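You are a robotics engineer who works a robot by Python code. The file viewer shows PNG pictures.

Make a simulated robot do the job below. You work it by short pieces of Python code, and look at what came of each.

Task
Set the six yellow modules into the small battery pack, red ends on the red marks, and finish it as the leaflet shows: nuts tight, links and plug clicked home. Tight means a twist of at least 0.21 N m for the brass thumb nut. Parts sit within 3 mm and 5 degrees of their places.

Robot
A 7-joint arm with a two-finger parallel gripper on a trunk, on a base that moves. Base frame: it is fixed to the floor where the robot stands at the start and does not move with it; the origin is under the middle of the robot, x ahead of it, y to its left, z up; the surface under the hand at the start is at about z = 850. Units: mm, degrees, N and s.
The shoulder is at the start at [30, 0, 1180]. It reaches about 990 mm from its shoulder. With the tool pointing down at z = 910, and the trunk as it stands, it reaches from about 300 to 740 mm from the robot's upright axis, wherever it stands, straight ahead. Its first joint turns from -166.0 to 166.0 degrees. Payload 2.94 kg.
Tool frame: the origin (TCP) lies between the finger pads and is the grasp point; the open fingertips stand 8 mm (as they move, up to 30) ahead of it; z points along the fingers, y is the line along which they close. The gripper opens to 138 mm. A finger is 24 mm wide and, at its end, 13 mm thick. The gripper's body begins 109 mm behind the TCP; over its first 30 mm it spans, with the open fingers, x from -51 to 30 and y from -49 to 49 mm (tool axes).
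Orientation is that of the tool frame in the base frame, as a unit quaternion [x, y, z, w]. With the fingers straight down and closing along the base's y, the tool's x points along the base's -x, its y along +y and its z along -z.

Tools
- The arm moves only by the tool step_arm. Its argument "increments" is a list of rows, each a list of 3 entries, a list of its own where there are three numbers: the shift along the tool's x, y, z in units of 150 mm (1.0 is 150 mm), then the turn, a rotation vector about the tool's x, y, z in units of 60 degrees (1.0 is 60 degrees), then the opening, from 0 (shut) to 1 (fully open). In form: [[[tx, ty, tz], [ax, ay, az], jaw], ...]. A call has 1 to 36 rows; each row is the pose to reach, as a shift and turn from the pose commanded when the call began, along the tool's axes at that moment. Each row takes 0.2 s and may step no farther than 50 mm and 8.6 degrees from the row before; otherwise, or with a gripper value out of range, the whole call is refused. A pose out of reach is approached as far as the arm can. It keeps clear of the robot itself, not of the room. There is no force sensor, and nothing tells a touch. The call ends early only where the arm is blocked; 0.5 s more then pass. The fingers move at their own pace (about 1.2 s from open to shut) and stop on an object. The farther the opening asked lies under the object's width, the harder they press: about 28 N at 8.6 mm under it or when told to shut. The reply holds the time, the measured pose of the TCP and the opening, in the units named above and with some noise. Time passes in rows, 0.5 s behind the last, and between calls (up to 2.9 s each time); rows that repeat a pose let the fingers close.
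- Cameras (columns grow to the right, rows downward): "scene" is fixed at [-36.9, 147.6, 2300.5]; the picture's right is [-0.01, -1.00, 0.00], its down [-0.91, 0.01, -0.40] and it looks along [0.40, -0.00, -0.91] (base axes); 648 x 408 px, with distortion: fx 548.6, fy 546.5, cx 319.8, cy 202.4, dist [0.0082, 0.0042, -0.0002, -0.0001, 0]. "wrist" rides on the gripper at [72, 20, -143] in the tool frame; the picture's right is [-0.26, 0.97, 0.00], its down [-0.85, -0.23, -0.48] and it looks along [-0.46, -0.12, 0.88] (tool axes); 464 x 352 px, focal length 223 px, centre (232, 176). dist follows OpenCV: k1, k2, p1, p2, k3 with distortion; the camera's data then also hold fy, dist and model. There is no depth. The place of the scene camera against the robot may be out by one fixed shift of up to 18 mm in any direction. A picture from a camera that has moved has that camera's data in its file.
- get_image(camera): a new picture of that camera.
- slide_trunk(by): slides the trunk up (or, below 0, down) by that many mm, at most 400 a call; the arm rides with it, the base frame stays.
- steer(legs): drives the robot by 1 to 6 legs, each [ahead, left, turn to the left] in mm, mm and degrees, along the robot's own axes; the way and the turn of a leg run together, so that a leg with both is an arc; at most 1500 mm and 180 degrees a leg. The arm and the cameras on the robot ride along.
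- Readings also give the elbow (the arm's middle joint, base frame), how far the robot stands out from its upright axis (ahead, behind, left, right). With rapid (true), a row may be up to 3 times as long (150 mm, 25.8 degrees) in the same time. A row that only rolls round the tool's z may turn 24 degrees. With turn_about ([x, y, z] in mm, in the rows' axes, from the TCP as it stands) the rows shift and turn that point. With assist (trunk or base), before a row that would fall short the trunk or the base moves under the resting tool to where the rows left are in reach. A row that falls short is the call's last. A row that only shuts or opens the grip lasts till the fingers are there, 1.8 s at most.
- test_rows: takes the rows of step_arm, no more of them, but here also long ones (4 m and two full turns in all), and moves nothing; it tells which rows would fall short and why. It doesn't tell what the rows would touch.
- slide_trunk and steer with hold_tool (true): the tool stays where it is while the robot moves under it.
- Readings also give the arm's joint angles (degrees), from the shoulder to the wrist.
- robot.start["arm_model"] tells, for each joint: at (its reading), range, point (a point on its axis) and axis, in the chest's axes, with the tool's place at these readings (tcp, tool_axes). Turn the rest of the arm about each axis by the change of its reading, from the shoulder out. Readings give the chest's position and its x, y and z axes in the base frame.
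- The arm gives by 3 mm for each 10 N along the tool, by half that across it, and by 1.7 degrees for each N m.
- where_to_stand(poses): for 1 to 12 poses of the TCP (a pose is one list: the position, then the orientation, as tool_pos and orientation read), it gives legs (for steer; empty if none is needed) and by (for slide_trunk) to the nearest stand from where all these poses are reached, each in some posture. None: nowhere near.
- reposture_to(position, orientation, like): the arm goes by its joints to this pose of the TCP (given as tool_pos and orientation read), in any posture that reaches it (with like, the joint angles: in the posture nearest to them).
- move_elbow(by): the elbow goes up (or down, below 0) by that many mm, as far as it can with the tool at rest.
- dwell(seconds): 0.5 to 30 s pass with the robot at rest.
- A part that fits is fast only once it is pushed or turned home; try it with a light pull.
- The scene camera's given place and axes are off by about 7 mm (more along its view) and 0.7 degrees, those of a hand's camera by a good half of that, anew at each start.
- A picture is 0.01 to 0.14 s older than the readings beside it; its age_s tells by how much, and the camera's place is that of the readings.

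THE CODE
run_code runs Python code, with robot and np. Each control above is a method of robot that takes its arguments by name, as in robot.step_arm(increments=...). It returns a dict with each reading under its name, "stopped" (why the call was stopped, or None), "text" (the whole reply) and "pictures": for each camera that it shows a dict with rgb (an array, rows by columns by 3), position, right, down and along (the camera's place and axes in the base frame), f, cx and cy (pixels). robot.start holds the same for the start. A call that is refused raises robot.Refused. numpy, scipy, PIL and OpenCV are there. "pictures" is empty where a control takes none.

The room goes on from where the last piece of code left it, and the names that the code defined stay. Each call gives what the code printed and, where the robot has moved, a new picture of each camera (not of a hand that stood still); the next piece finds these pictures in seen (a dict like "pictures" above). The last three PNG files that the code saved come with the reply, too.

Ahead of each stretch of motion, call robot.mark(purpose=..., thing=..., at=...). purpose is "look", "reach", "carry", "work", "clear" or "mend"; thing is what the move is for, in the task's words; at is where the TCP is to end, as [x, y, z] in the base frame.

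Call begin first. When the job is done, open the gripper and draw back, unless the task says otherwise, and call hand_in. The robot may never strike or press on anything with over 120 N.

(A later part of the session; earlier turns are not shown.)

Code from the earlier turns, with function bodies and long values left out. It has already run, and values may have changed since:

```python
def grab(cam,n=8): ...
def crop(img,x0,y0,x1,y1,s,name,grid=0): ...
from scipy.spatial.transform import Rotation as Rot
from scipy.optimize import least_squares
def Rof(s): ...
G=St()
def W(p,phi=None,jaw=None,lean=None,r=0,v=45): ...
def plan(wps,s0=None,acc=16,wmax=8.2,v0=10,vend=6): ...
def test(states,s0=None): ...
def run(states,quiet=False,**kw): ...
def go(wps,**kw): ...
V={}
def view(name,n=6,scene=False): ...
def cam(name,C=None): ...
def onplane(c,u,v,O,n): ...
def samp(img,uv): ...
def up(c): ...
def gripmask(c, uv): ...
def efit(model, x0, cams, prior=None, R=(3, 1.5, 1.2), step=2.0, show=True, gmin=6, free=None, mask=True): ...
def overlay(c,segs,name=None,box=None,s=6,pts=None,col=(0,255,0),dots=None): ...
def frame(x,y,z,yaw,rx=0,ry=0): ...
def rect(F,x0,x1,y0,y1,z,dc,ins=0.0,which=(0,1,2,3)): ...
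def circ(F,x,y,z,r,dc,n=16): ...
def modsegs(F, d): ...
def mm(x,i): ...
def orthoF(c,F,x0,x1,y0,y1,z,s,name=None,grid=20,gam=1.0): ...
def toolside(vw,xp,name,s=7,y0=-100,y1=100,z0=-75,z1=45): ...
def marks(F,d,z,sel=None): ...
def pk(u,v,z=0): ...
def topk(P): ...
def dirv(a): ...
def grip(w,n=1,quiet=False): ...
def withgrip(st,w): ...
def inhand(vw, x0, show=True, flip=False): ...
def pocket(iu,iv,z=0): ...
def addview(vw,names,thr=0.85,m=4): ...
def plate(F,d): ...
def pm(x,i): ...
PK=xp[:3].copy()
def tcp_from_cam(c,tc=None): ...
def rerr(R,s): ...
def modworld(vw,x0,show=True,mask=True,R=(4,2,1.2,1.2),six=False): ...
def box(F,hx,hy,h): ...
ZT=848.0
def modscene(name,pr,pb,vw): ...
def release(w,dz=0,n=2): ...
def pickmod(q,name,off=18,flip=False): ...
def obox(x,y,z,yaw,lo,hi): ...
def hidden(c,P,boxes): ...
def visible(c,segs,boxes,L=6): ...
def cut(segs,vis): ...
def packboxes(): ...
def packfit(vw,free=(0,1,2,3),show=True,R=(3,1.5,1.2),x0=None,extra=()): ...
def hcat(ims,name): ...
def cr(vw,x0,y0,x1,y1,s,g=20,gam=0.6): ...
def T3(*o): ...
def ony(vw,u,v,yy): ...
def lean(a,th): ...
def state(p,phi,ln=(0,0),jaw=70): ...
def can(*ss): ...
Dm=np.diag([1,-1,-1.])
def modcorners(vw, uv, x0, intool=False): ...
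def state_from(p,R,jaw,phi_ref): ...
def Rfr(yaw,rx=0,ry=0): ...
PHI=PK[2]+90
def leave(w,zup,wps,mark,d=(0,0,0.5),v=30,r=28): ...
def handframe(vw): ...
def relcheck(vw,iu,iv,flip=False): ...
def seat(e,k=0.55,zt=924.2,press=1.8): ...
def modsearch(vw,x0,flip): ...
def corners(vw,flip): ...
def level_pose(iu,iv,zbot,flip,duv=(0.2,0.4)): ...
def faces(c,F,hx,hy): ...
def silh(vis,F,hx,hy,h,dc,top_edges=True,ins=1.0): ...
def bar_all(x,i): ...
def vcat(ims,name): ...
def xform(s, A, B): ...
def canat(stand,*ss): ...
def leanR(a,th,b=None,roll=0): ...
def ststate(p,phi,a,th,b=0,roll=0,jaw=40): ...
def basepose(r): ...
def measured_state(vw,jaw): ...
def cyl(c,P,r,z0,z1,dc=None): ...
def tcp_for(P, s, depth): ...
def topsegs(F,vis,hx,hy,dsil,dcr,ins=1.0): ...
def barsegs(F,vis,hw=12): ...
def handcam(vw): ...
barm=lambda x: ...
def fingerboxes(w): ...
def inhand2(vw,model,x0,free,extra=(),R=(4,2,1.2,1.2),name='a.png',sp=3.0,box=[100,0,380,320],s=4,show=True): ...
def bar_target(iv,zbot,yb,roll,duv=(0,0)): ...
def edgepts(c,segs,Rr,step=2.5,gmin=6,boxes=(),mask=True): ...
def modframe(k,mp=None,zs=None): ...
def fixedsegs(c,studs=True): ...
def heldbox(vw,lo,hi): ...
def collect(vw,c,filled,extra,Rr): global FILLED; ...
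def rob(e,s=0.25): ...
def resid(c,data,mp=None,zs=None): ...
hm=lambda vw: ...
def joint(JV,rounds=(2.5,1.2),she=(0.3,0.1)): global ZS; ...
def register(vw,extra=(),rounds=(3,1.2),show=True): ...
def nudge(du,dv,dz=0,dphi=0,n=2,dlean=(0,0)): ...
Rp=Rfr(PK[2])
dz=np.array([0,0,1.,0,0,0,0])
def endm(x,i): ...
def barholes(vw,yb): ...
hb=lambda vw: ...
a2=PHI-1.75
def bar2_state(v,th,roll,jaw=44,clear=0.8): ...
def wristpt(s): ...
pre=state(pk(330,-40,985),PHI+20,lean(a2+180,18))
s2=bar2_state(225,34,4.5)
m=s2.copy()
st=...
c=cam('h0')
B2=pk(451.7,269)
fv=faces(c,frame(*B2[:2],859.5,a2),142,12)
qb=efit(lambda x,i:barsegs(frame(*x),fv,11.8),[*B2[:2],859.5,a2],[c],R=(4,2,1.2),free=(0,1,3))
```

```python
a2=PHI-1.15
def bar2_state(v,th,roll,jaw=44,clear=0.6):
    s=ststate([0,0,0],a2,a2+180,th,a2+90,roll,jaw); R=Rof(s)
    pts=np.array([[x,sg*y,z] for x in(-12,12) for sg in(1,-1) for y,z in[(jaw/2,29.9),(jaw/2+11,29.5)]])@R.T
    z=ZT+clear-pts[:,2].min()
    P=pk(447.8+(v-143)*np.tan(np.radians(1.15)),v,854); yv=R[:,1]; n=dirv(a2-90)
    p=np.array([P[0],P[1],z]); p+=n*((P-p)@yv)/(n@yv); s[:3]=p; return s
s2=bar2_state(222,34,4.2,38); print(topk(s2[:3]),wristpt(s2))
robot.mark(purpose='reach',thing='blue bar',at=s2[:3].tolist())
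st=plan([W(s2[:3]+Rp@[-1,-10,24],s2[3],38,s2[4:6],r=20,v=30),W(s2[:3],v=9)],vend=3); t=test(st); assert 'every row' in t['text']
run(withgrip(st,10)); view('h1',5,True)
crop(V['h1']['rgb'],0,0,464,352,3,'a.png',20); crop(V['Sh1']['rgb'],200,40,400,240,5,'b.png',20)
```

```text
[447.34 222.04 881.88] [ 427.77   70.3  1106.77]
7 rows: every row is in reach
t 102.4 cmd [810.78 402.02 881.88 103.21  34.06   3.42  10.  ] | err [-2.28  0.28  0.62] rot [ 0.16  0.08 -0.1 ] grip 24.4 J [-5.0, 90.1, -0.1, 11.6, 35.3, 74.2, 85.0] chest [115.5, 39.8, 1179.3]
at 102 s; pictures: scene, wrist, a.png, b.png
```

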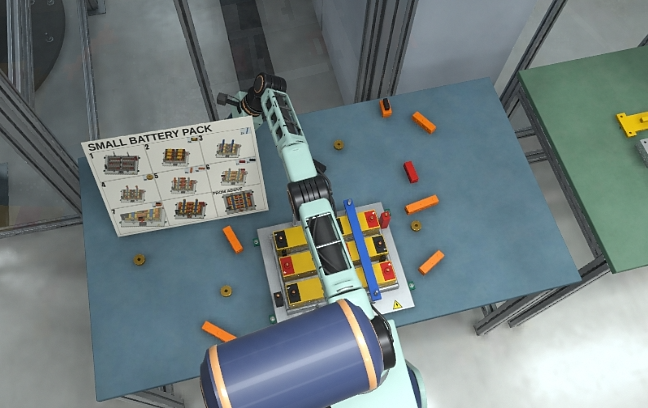

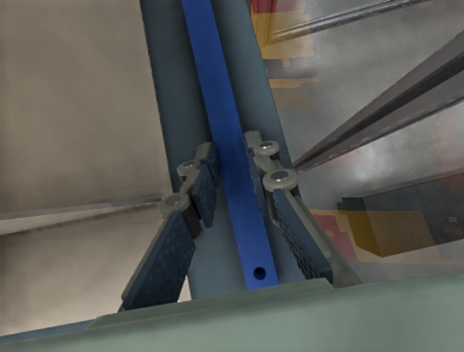

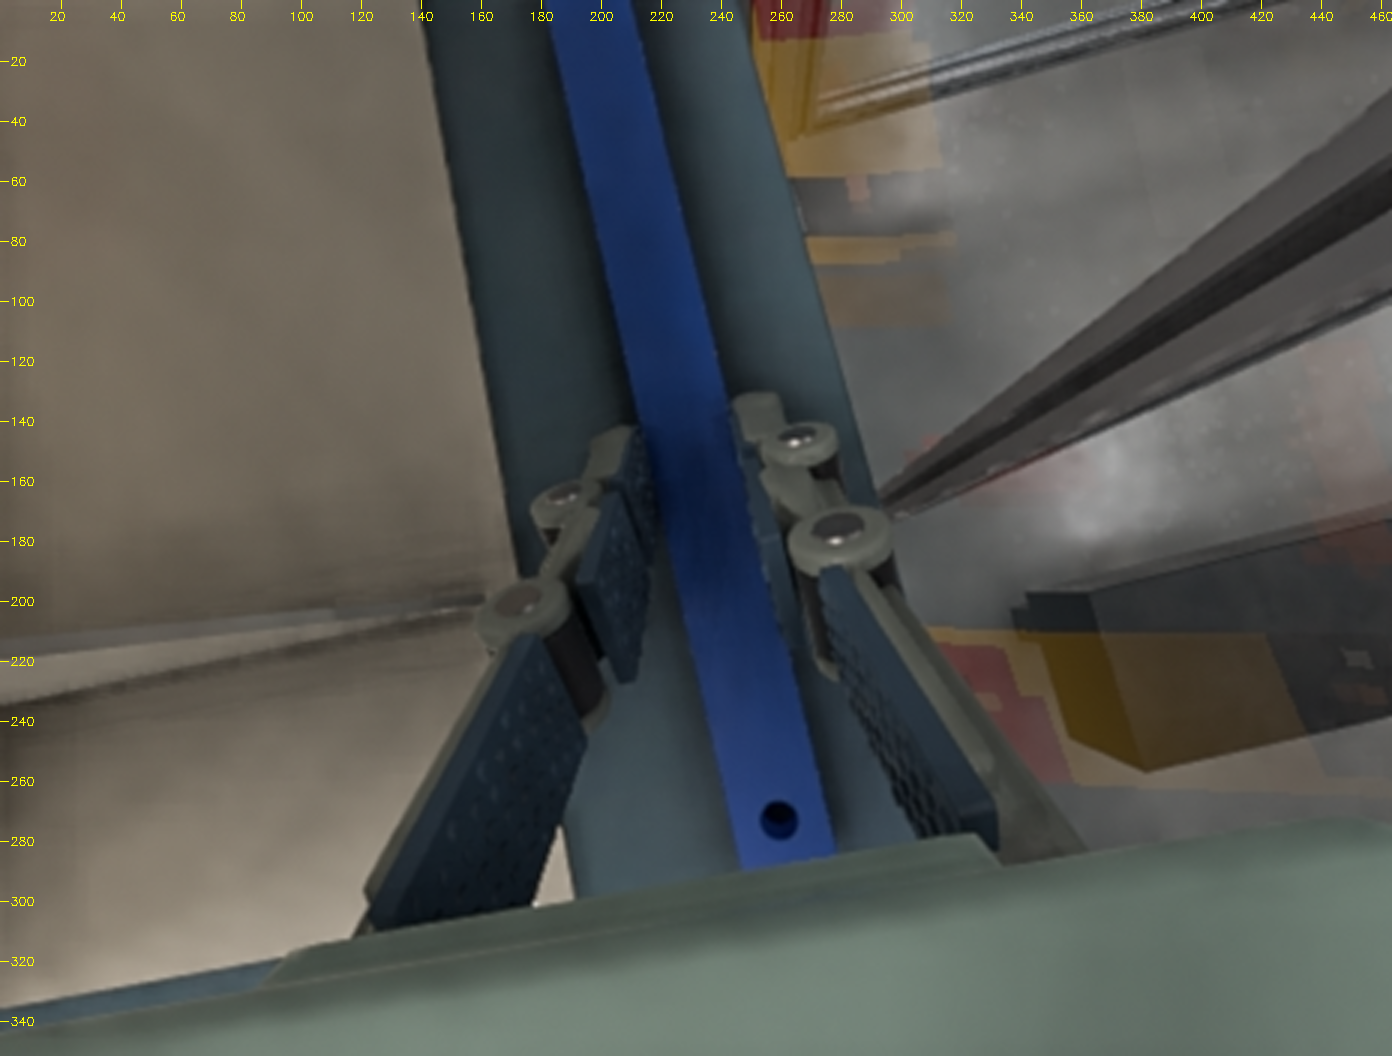

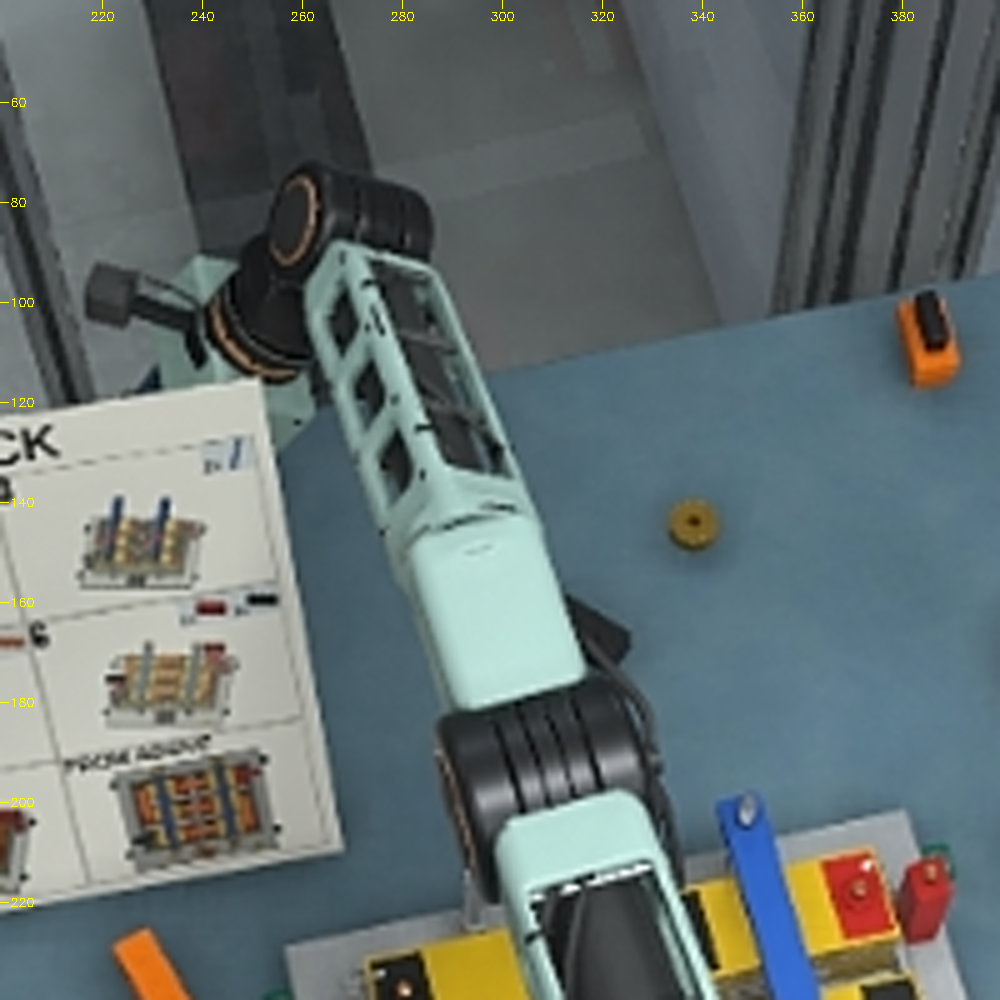

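```python
def pose6(O,R):
    yaw=np.degrees(np.arctan2(R[1,0],R[0,0]))
    s=least_squares(lambda x:Rot.from_matrix(Rfr(*x).T@R).as_rotvec(),[yaw,0,0]); return np.r_[O,s.x]
def barframe(x):
    R=Rfr(x[3])@Rot.from_euler('y',x[5],degrees=True).as_matrix()@Rot.from_euler('x',x[4],degrees=True).as_matrix(); O=np.array(x[:3])+R@[128,0,0]
    return lambda *p:O+R@np.array(list(p)+[0]*(3-len(p)),float)
def barm2(x): return barsegs(barframe(x),[True,False,False,False],x[6])
a,Rh=handframe('h1'); Rb=Rh.T@Rfr(a2); eul=Rot.from_matrix(Rb).as_euler('ZYX',degrees=True)
x0=np.r_[Rh.T@(pk(447.8,143,859.3)-a),eul[0],eul[2],eul[1],12]; print(x0)
yh=inhand2('h1',barm2,x0,free=(0,1,2,3,5,6),sp=np.array([1.5,2,1,1,1,.3,.3]),R=(5,3,1.2,1.2)); 
F=barframe(yh); print('hole',topk(a+Rh@F(-128,0,0)),'far',topk(a+Rh@F(128,0,0)),'tcp',topk(a))
robot.mark(purpose='carry',thing='blue bar',at=pk(50,76,960).tolist())
c=G.cmd.copy()
st=plan([W(c[:3]+Rp@[-2,-4,16],r=10,v=12),W(c[:3]+Rp@[-12,-200,50],r=60,v=40),W(c[:3]+Rp@[-45,-310,85])]); t=test(st); assert 'every row' in t['text']
run(st); view('h2',5,True)
yh2=inhand2('h2',barm2,yh,free=(0,1,2,3,5),sp=np.array([2,2,2,1,1,2,.3]),R=(8,5,3,1.2,1.2),name='b.png')
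```

```text
[-78.93  -1.25  25.79   0.06   4.16  34.15  12.  ]
efit [-78.53  -0.82  26.25   0.37   4.16  34.08  12.11] sd [0.92 0.13 0.74 0.05 0.24 0.09] n [202] mad [0.13]
hole [447.33 143.09 859.87] far [451.32 399.06 860.1 ] tcp [446.58 222.85 882.12]
11 rows: every row is in reach
t 105.2 cmd [837.11  89.88 966.88 103.21  34.06   3.42  10.  ] | err [-2.41 -0.68 -0.38] rot [-0.02  0.09 -0.19] grip 24.4 J [20.0, 82.0, -3.2, 14.5, 36.1, 92.9, 66.7] chest [115.0, 39.7, 1180.1] 
efit [-82.49  -0.37  24.22   0.85   4.16  36.39  12.11] sd [0.88 0.17 0.66 0.08 0.37] n [212] mad [0.16]
at 105 s; pictures: scene, wrist, a.png, b.png
```

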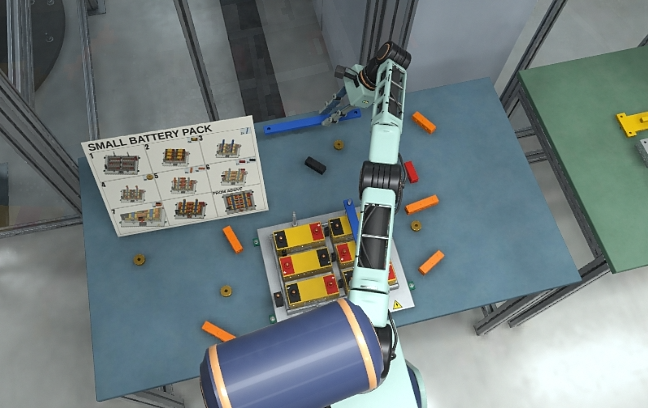

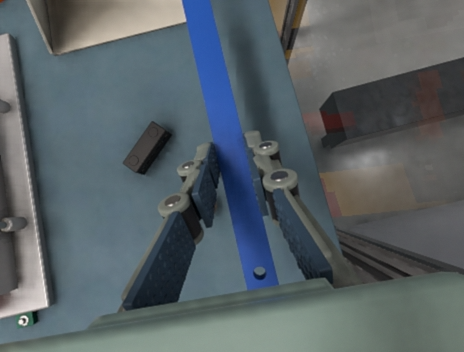

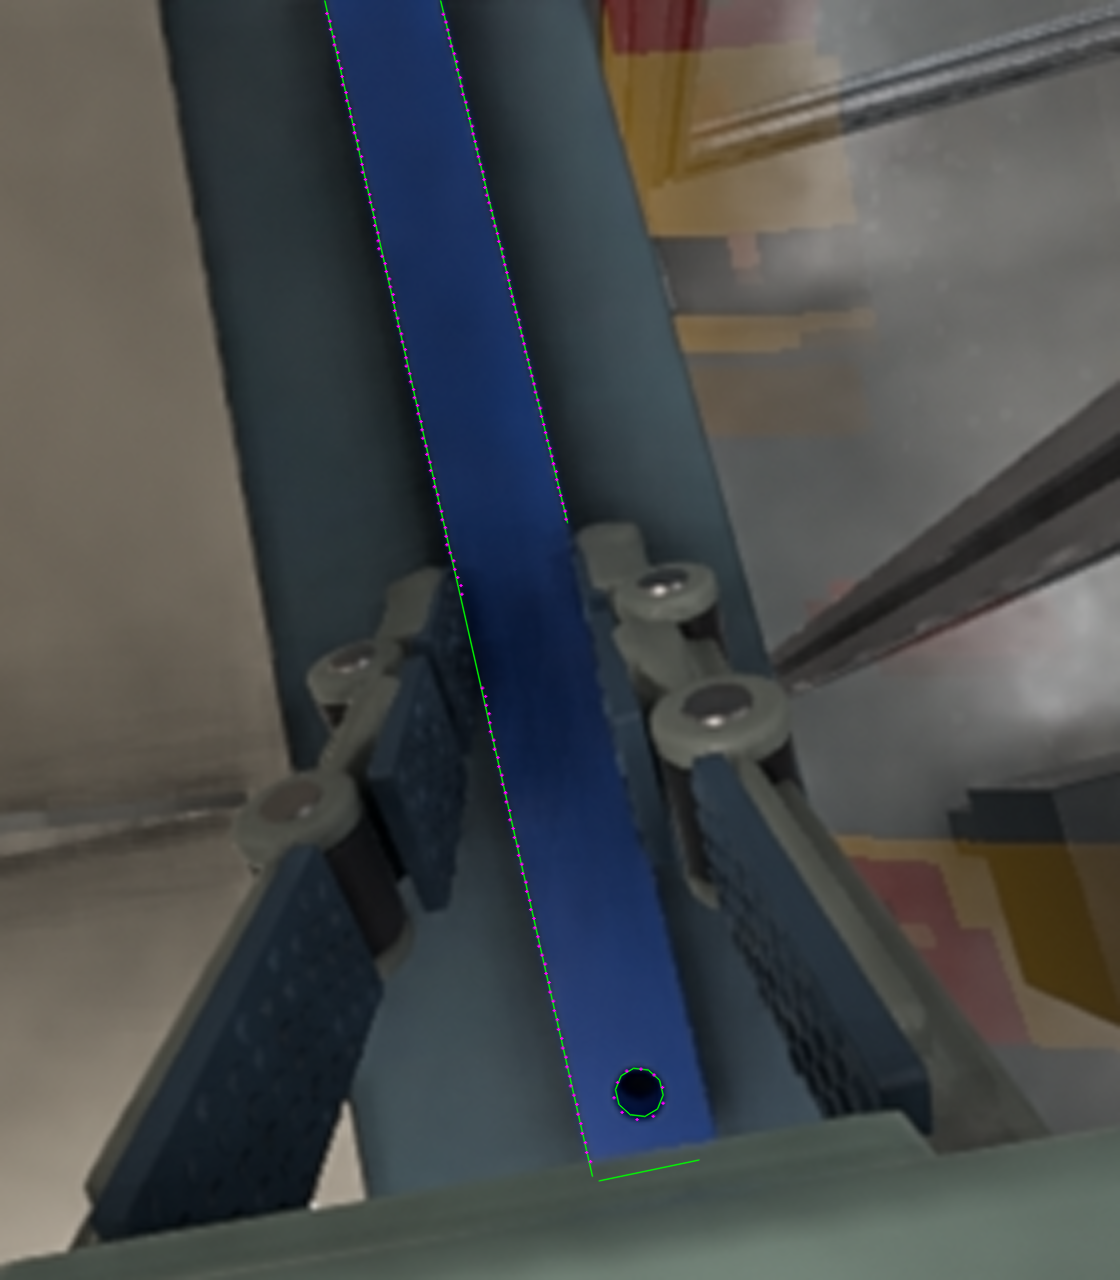

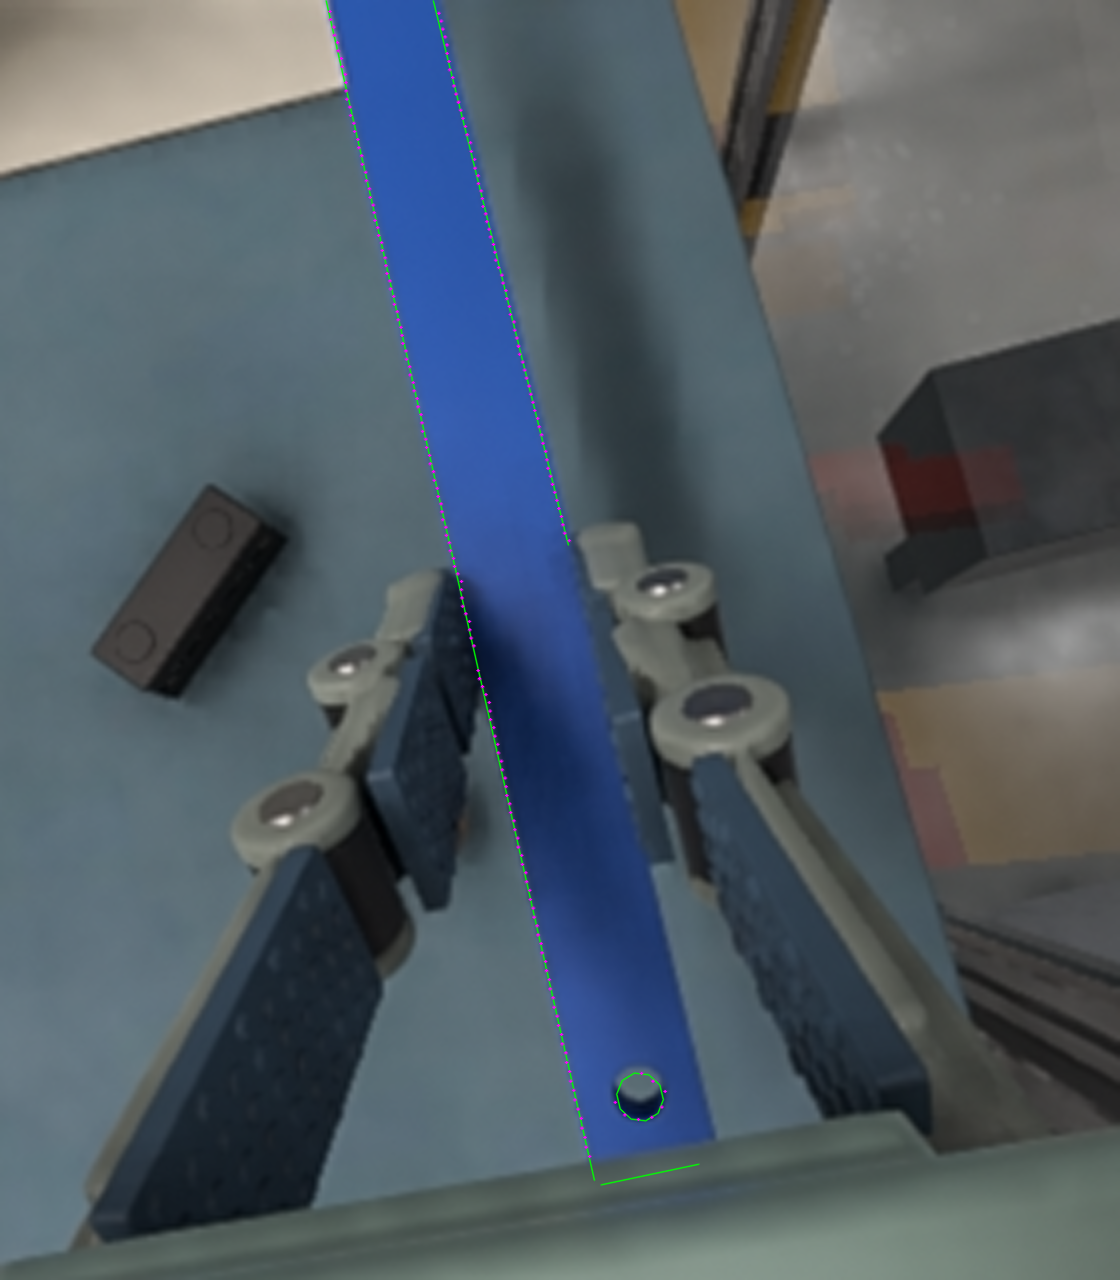

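```python
def bar2fit(vw,x0,show=True):
    a,Rh=handframe(vw); cw=handcam(vw); cS=cam('S'+vw)
    PIV=np.array([-8.,0,-24]); R0=Rfr(x0[3])@Rot.from_euler('y',x0[5],degrees=True).as_matrix()@Rot.from_euler('x',x0[4],degrees=True).as_matrix()
    def pose(z):
        dR=Rot.from_rotvec(np.radians([0,z[0],z[1]])).as_matrix(); O=PIV+dR@(np.array(x0[:3])-PIV)+[z[2],z[3],z[4]]; R=dR@R0@Rot.from_euler('x',z[9],degrees=True).as_matrix(); return O+R@[128,0,0],R
    def md(z,i):
        O,R=pose(z)
        if i==0: return barsegs(lambda *p:O+R@np.array(p,float),[True,False,False,False],z[8])
        O=a+Rh@O+z[5:8]; R=Rh@R; F=lambda *p:O+R@np.array(p,float)
        return barsegs(F,faces(cS,F,142,12),11.7)
    z0=np.r_[np.zeros(8),12,0]
    hb_=[(a,Rh,np.array([-16,-36,-31.]),np.array([16,36,110.])),(a,Rh,np.array([-55,-55,105.]),np.array([100,55,330.]))]
    vis=[visible(cw,md(z0,0),fingerboxes(24.4),3),visible(cS,md(z0,1),hb_,3)]
    z=efit(lambda z,i:cut(md(z,i),vis[i]),z0,[cw,cS],R=(3,1.5,1.2),mask=False,prior=lambda z:(z-z0)/[3,1,.25,.4,.25,1.5,1.5,.3,.3,2],step=1.5,show=show)
    overlay(cS,cut(md(z,1),vis[1]),'a.png',s=10,dots=G.D[1][:,2:4])
    O,R=pose(z); print('holes',topk(a+Rh@(O+R@[-128,0,0])),topk(a+Rh@(O+R@[128,0,0])),'up',Rp.T@Rh@R[:,2]*57.3); return O,R
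O2,R2=bar2fit('h2',yh)
```

```text
efit [-0.02 -0.02 -0.32  0.5   0.4  -0.83 -0.14 -0.03 11.49 -4.97] sd [0.14 0.03 0.21 0.04 0.17 0.32 0.35 0.3  0.04 1.01] n [219, 105] mad [0.16, 0.13]
holes [ 400.42 -167.65  945.03] [404.1   88.32 944.55] up [-5.2   0.18 57.06]
at 105 s; pictures: a.png
```

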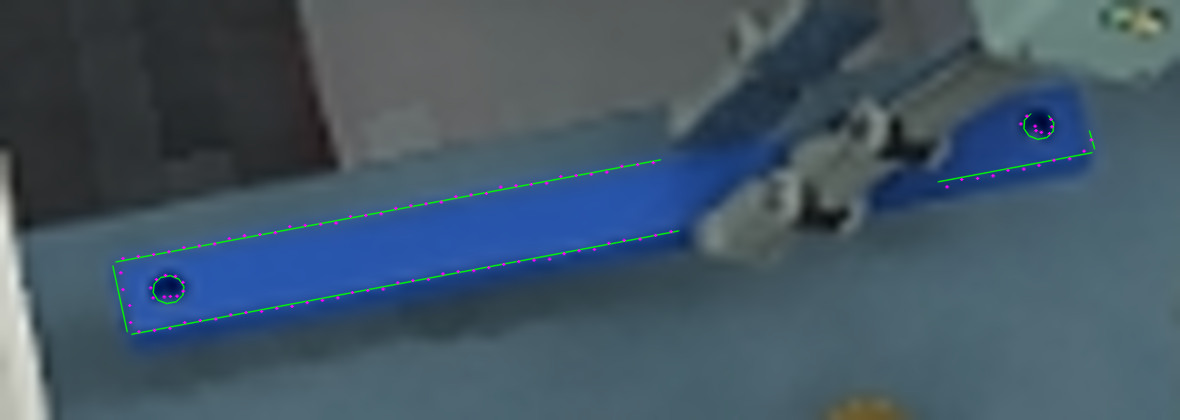

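```python
V['h2']['rgb']=grab('wrist',16)['rgb']; cw=handcam('h2')
def holefit(cw,O,R,t=11.5,name='a.png'):
    # top rim (bright bar outside), bottom rim (see-through inside)
    def md(z,i):
        Fh=lambda *p:O+R@(np.array(p,float)+[-128,0,0])
        top=circ(Fh,z[0],z[1],0,z[4],None,20); bot=circ(Fh,z[0]+z[2],z[1]+z[3],-t,z[4],np.array([1,1,.6]),20)
        return [(a,b,-np.array([.3,.5,1])) for a,b,_ in top[4:16]]+bot[6:14]
    z=efit(md,[0,0,0,0,4.5],[cw],R=(1.5,1.2,1.0),mask=False,step=0.5,gmin=3)
    overlay(cw,md(z,0),name,s=30,dots=G.D[0][:,2:4]); return z
R2f=Rfr(yh[3])@Rot.from_euler('y',yh[5],degrees=True).as_matrix()@Rot.from_euler('x',yh[4],degrees=True).as_matrix()
Of=O2+R2@[-128,0,0]+R2f@[128,0,0]
z=holefit(cw,Of,R2f); print('roll change',np.degrees(z[3]/11.5),'pitch change',np.degrees(z[2]/11.5))
```

```text
efit [ 0.4  -0.48 -0.4  -0.29  4.82] sd [0.1  0.05 0.08 0.1  0.07] n [70] mad [0.06]
roll change -1.4209525088373942 pitch change -1.9927707034171092
at 105 s; pictures: a.png
```

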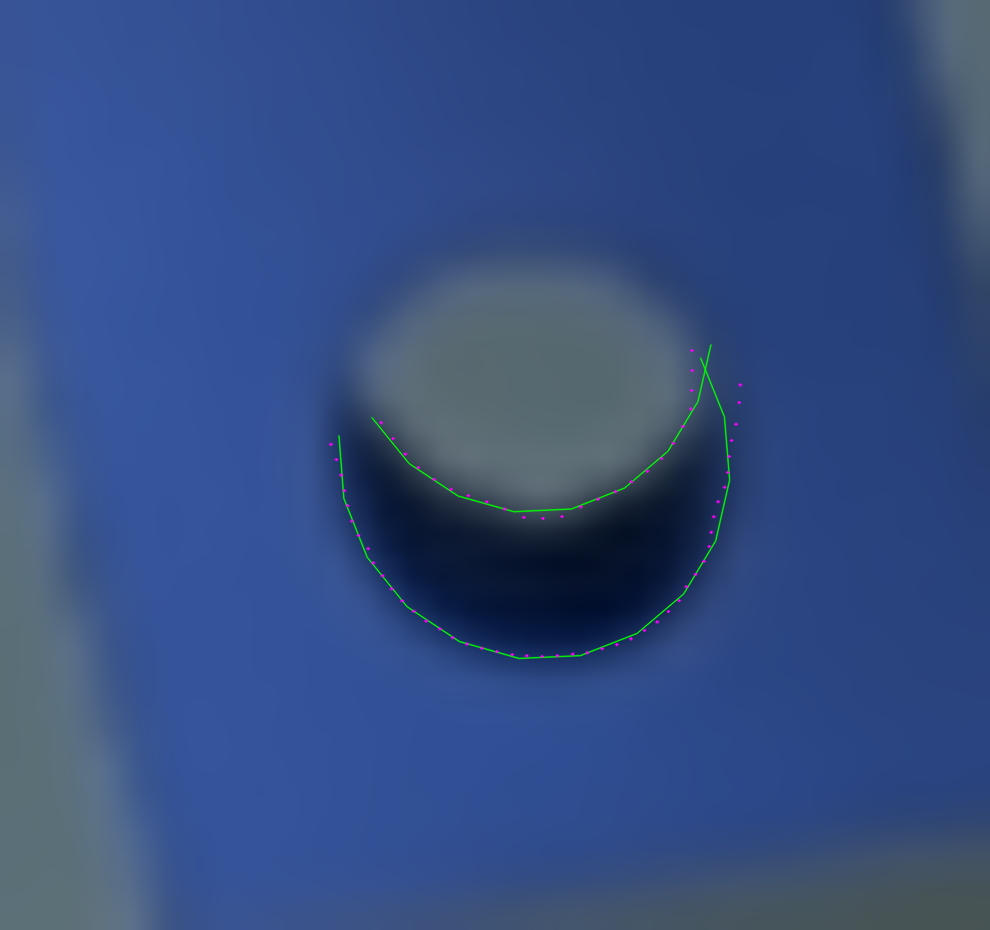

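```python
TB=10.4
Hh=Of+R2f@[-128+z[0],z[1],0]; yh3=np.r_[Hh,yh[3],2.8,yh[5],12]; print(yh3)
def barR(x): return Rfr(x[3])@Rot.from_euler('y',x[5],degrees=True).as_matrix()@Rot.from_euler('x',x[4],degrees=True).as_matrix()
Rt=Rfr(PK[2]+180)@(Dm@barR(yh3)).T
BIAS=np.array([-0.3,-0.5,-0.5])  # true minus commanded, in the pack's axes
pt=pk(128.07,76.25,960.5+TB)-Rt@Dm@yh3[:3]-Rp@BIAS
sT=state_from(pt,Rt,10,193); print(sT,topk(pt))
def yawed(s,dphi,p): return state_from(np.array(p,float),Rfr(dphi)@Rof(s),s[6],s[3]+dphi)
def WS(s,r=0,v=45): return W(s[:3],s[3],s[6],s[4:6],r,v)
D_=G.cmd[3]-sT[3]
wps=[WS(yawed(sT,D_*f,pk(u,v,zz)),r=40) for f,u,v,zz in[(0.8,350,-88,995),(0.6,280,-70,1012),(0.4,205,-30,1014),(0.2,125,25,1014)]]+[WS(yawed(sT,0,pt+[0,0,16]),r=10),WS(sT,v=5)]
st=plan(wps,vend=2.5); t=test(st)
for s in st:
    R=Rof(s); A=topk(s[:3]+R@Dm@(yh3[:3]+barR(yh3)@[270,0,-TB])); B=topk(s[:3]+R@Dm@(yh3[:3]+barR(yh3)@[-14,0,-TB])); print(A,B,wristpt(s))
```

```text
[-78.56  -0.78  26.36   0.37   2.8   34.08  12.  ]
[455.5  168.92 993.54 193.57  -5.32  33.76  10.  ] [ 48.53  75.4  993.54]
17 rows: would fall short: row 3 (row 3: the arm is stretched; short by 18.0 mm and 7.0 degrees; another posture of the arm reaches the last pose; with assist the robot looks for a place from which the rows are in reach)
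[391.27 101.96 937.16] [ 399.99 -181.9   938.93] [ 383.2  -239.4  1196.48]
[360.95 100.76 943.77] [ 393.93 -181.3   946.74] [ 384.04 -238.7  1204.67]
[320.61  97.32 954.1 ] [ 385.61 -179.14  956.34] [ 385.01 -237.34 1214.29]
[277.48  93.9  963.1 ] [ 374.16 -173.13  964.68] [ 381.83 -231.11 1222.56]
[231.59  91.24 969.43] [ 358.86 -162.64  971.53] [ 373.31 -218.76 1229.53]
[185.97  87.68 975.71] [ 342.1  -149.55  977.19] [ 363.35 -204.05 1235.07]
[140.85  85.89 978.72] [ 323.7  -131.4   980.36] [ 351.02 -182.99 1238.27]
[ 96.73  85.35 979.34] [ 303.77 -109.03  981.34] [ 336.8  -156.76 1239.32]
[ 53.97  84.42 980.32] [282.36 -84.37 981.74] [ 321.14 -128.27 1239.6 ]
[ 12.38  84.88 980.17] [258.97 -55.99 982.09] [ 302.21  -94.83 1240.06]
[-27.43  85.42 980.3 ] [233.97 -25.59 982.01] [ 281.68  -59.09 1239.94]
[-64.43  84.36 979.85] [208.18   4.74 981.31] [ 259.67  -23.11 1239.18]
[-98.1   81.59 977.96] [181.95  34.46 980.05] [ 235.79   13.   1238.05]
[-125.17   78.67  977.01] [158.22  60.19 978.37] [ 214.62   44.29 1236.23]
[-140.36   76.9   973.82] [143.63  75.45 973.95] [ 202.     62.81 1231.55]
[-141.63   76.75  965.68] [142.37  76.75 965.68] [ 200.92   64.39 1223.24]
[-141.63   76.75  961.  ] [142.37  76.75 961.  ] [ 200.92   64.39 1218.57]
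at 105 s; pictures: scene, wrist
```

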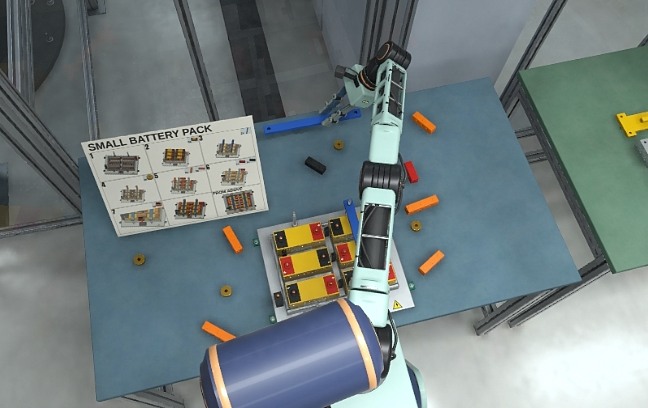

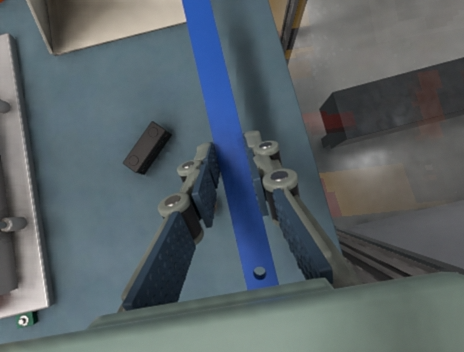

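```python
wps=[WS(yawed(sT,D_*f,pk(u,v,zz)),r=40) for f,u,v,zz in[(0.85,325,-88,995),(0.62,255,-65,1012),(0.4,185,-25,1014),(0.2,115,28,1014)]]+[WS(yawed(sT,0,pt+[0,0,16]),r=10),WS(sT,v=5)]
st=plan(wps,vend=2.5); t=test(st); assert 'every row' in t['text']
run(st); view('h3',8,True)
def hb2(vw,x):
    a,Rh=handframe(vw); return [(a+Rh@x[:3],Rh@barR(x),np.array([-15,-13.5,-12.]),np.array([271,13.5,1.]))]
register('h3',hb2('h3',yh3))
def barholes2(vw,x):
    a,Rh=handframe(vw); R=barR(x)
    for nm,d in[('far',0),('near',256)]: print(nm,'top',topk(a+Rh@(x[:3]+R@[d,0,0])),'bottom',topk(a+Rh@(x[:3]+R@[d,0,-TB])))
barholes2('h3',yh3)
def barm3(x):
    F=barframe(x); return topsegs(F,[True,False,False,False],142,x[6],(-.6,-.4,1),(.3,.5,1))+circ(F,-128,0,0,4.8,-np.array([.3,.5,1]),20)[4:16]
yh4=inhand2('h3',barm3,yh3,free=(0,1,3,6),sp=np.array([2,2,2,1,1,2,.3]),R=(3,1.2,1.2),name='b.png'); barholes2('h3',yh4)
c=cam('h3'); P=pk(128.07,76.25); overlay(c,circ(frame(P[0],P[1],0,0),0,0,957.5,3.3,None),'a.png',s=20,box=[240,250,280,290])
```

```text
17 rows: every row is in reach
t 109.1 cmd [455.5  168.92 993.54 193.57  -5.32  33.76  10.  ] | err [0.2  0.68 0.46] rot [ 0.17 -0.07 -0.29] grip 24.4 J [-0.7, 33.9, 6.7, 105.3, 2.1, 74.5, 4.5] chest [114.9, 39.7, 1180.1] 
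reg h3 468 mad 0.15 dv [1.36 0.2  0.45] | tcp-cmd (u,v,z) [ 0.76 -0.58 -0.55] rot [ 0.04 -0.07 -0.17]
far top [129.16  75.95 970.95] bottom [129.17  75.96 960.55]
near top [-126.84   76.7   970.62] bottom [-126.82   76.7   960.22]
efit [-78.69  -1.44  26.36   0.39   2.8   34.08  12.51] sd [0.22 0.05 0.02 0.03] n [200] mad [0.18]
far top [129.27  76.61 970.91] bottom [129.28  76.62 960.51]
near top [-126.73   77.28  970.57] bottom [-126.72   77.29  960.17]
at 109 s; pictures: scene, wrist, b.png, a.png
```

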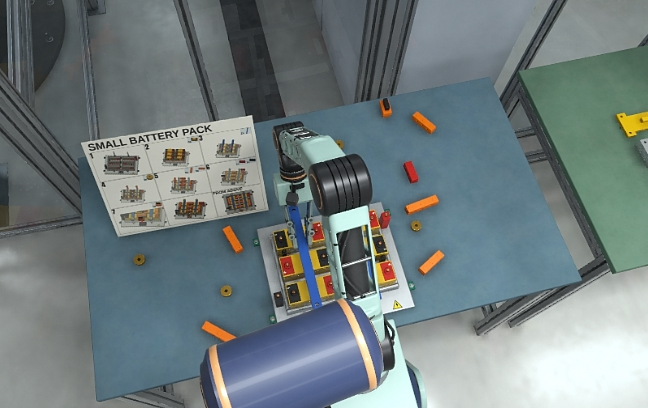

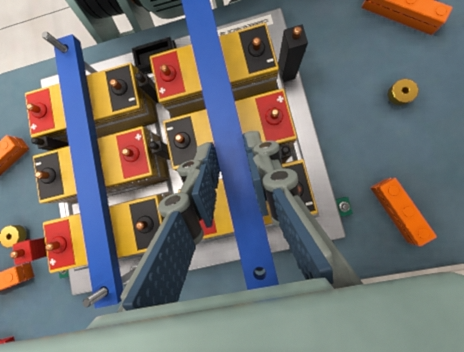

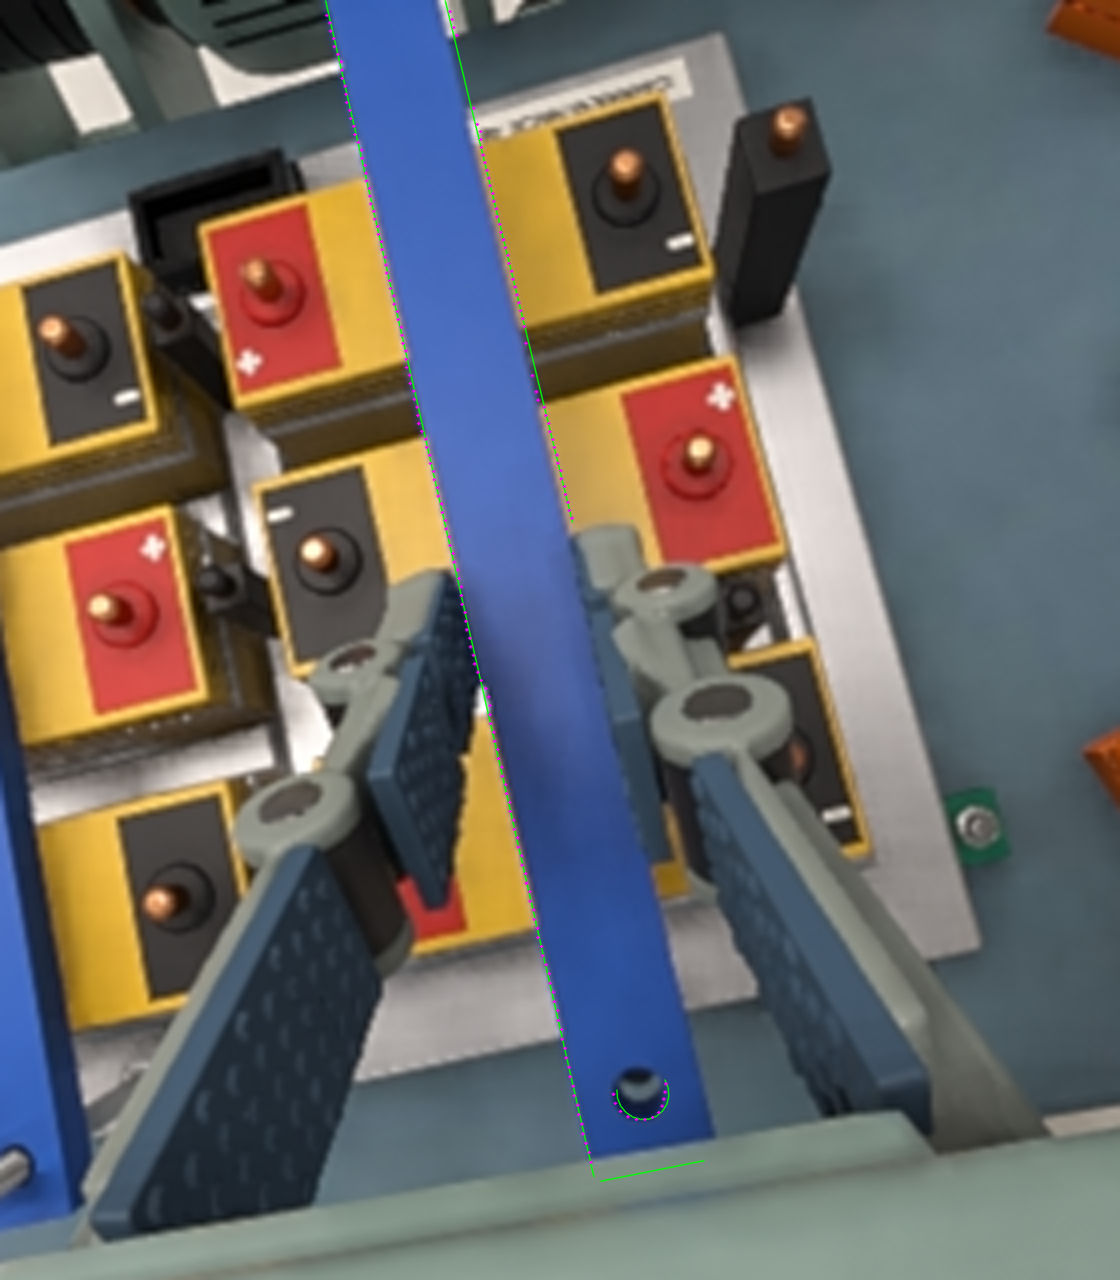

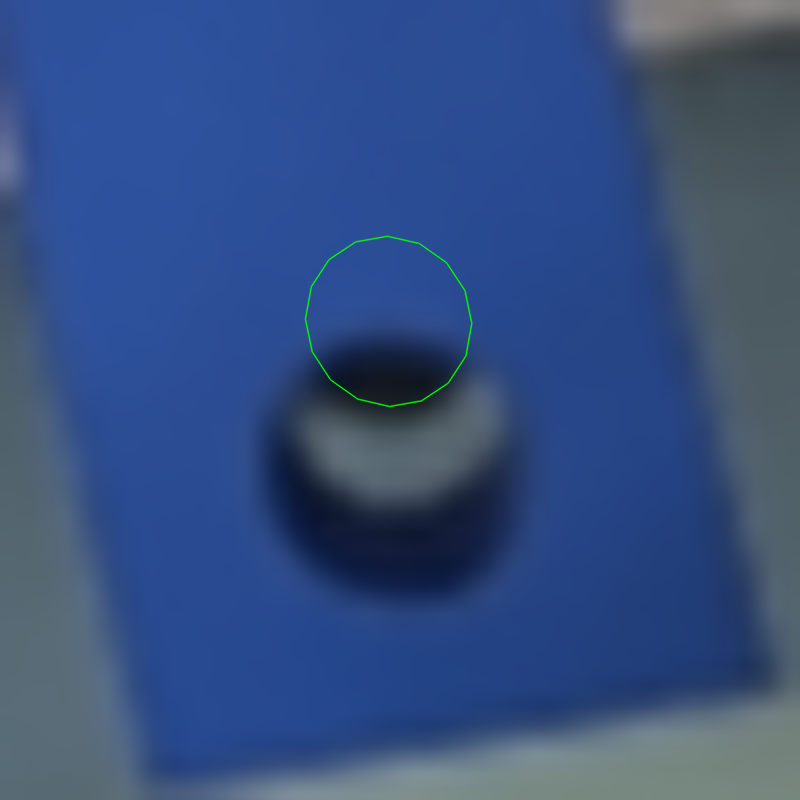

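```python
c=G.cmd.copy(); d=np.r_[Rp@[-0.6,-0.1,0],0.05,0,0,0]
run([c+d-dz*1,c+d-dz*2.5,c+d-dz*4.5,c+d-dz*7,c+d-dz*9.5])
view('h4',6); register('h4',hb2('h4',yh3)); barholes2('h4',yh3)
yh5=inhand2('h4',barm3,yh3,free=(0,1,3,5,6),sp=np.array([2,2,2,1,1,2,.3]),R=(3,1.2,1.2),name='b.png')
```

```text
t 110.4 cmd [454.94 168.69 984.04 193.62  -5.32  33.76  10.  ] | err [-0.04  0.51  0.06] rot [ 0.04 -0.09 -0.3 ] grip 24.4 J [-0.8, 34.9, 6.7, 105.6, 2.1, 73.2, 4.5] chest [115.0, 39.7, 1180.1] 
reg h4 486 mad 0.16 dv [ 2.1   0.48 -0.81] | tcp-cmd (u,v,z) [ 0.63 -0.12 -0.53] rot [-0.04 -0.16 -0.18]
far top [128.46  76.33 961.59] bottom [128.49  76.33 951.19]
near top [-127.54   76.96  960.87] bottom [-127.51   76.95  950.47]
efit [-78.62  -0.81  26.36   0.38   2.8   33.81  11.83] sd [0.17 0.09 0.09 0.47 0.09] n [174] mad [0.18]
at 110 s; pictures: scene, wrist, b.png
```

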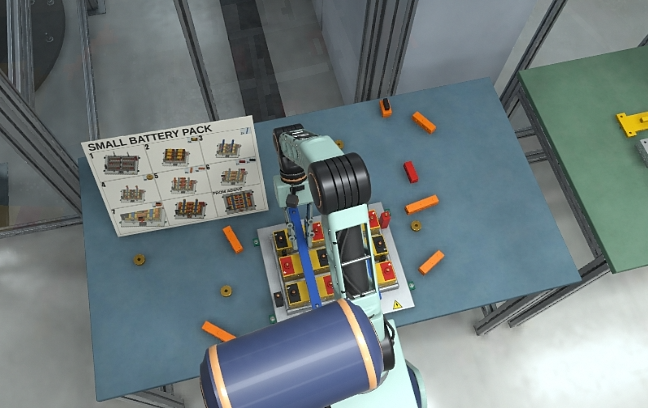

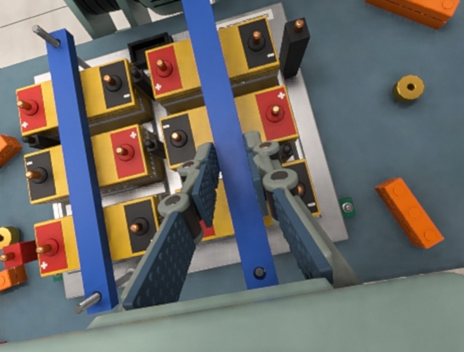

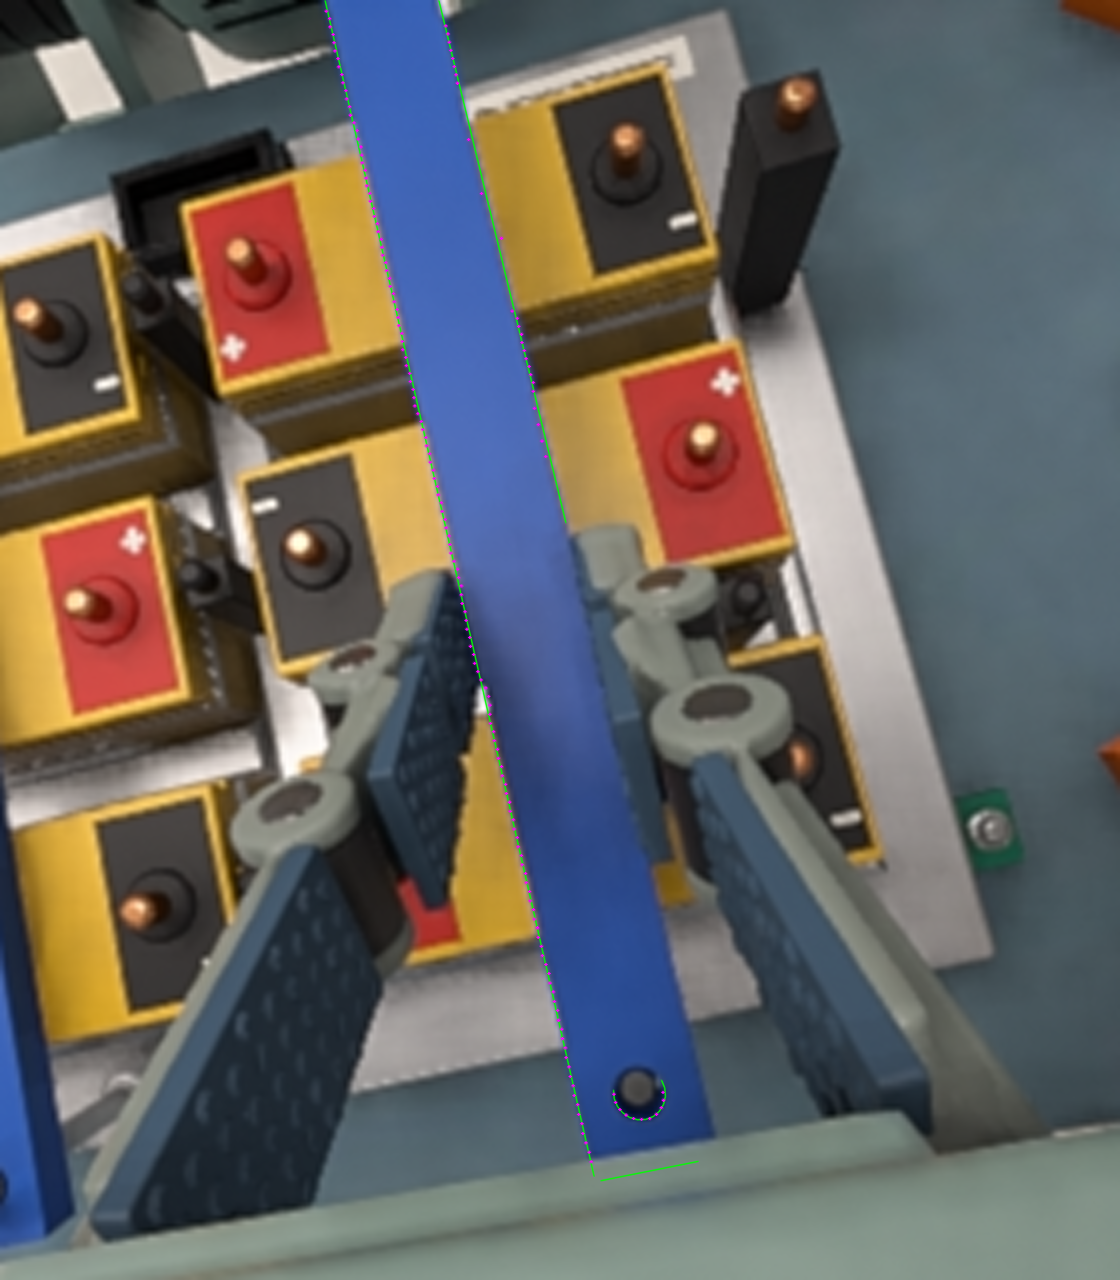

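```python
c=G.cmd.copy(); d=Rp@[-0.25,-0.15,0]
r=go([W([c[0]+d[0],c[1]+d[1],c[2]-26.8],c[3]+0.05,v=8)],v0=5,vend=4)
view('h5',6,True); register('h5',hb2('h5',yh3)); barholes2('h5',yh3)
yh5=inhand2('h5',barm3,yh3,free=(0,1,3,5,6),sp=np.array([2,2,2,1,1,2,.3]),R=(3,1.2,1.2),name=None)
crop(V['h5']['rgb'],0,0,464,352,3,'a.png',20)
```

```text
t 111.5 cmd [454.73 168.49 957.24 193.67  -5.32  33.76  10.  ] | err [-0.23 -1.09  0.76] rot [-0.1  -0.11 -0.3 ] grip 24.0 J [-0.9, 37.8, 6.4, 105.8, 1.8, 70.2, 4.4] chest [114.9, 39.7, 1180.2] 
reg h5 497 mad 0.18 dv [ 1.25  1.09 -0.19] | tcp-cmd (u,v,z) [ 0.62 -0.67  0.82] rot [-0.12 -0.13 -0.21]
far top [128.2   75.64 936.1 ] bottom [128.22  75.62 925.7 ]
near top [-127.8    76.18  935.51] bottom [-127.78   76.17  925.11]
efit [-78.    -0.38  26.36   0.29   2.8   33.85  11.55] sd [0.39 0.1  0.1  0.49 0.09] n [203] mad [0.2]
at 112 s; pictures: scene, wrist, a.png
```

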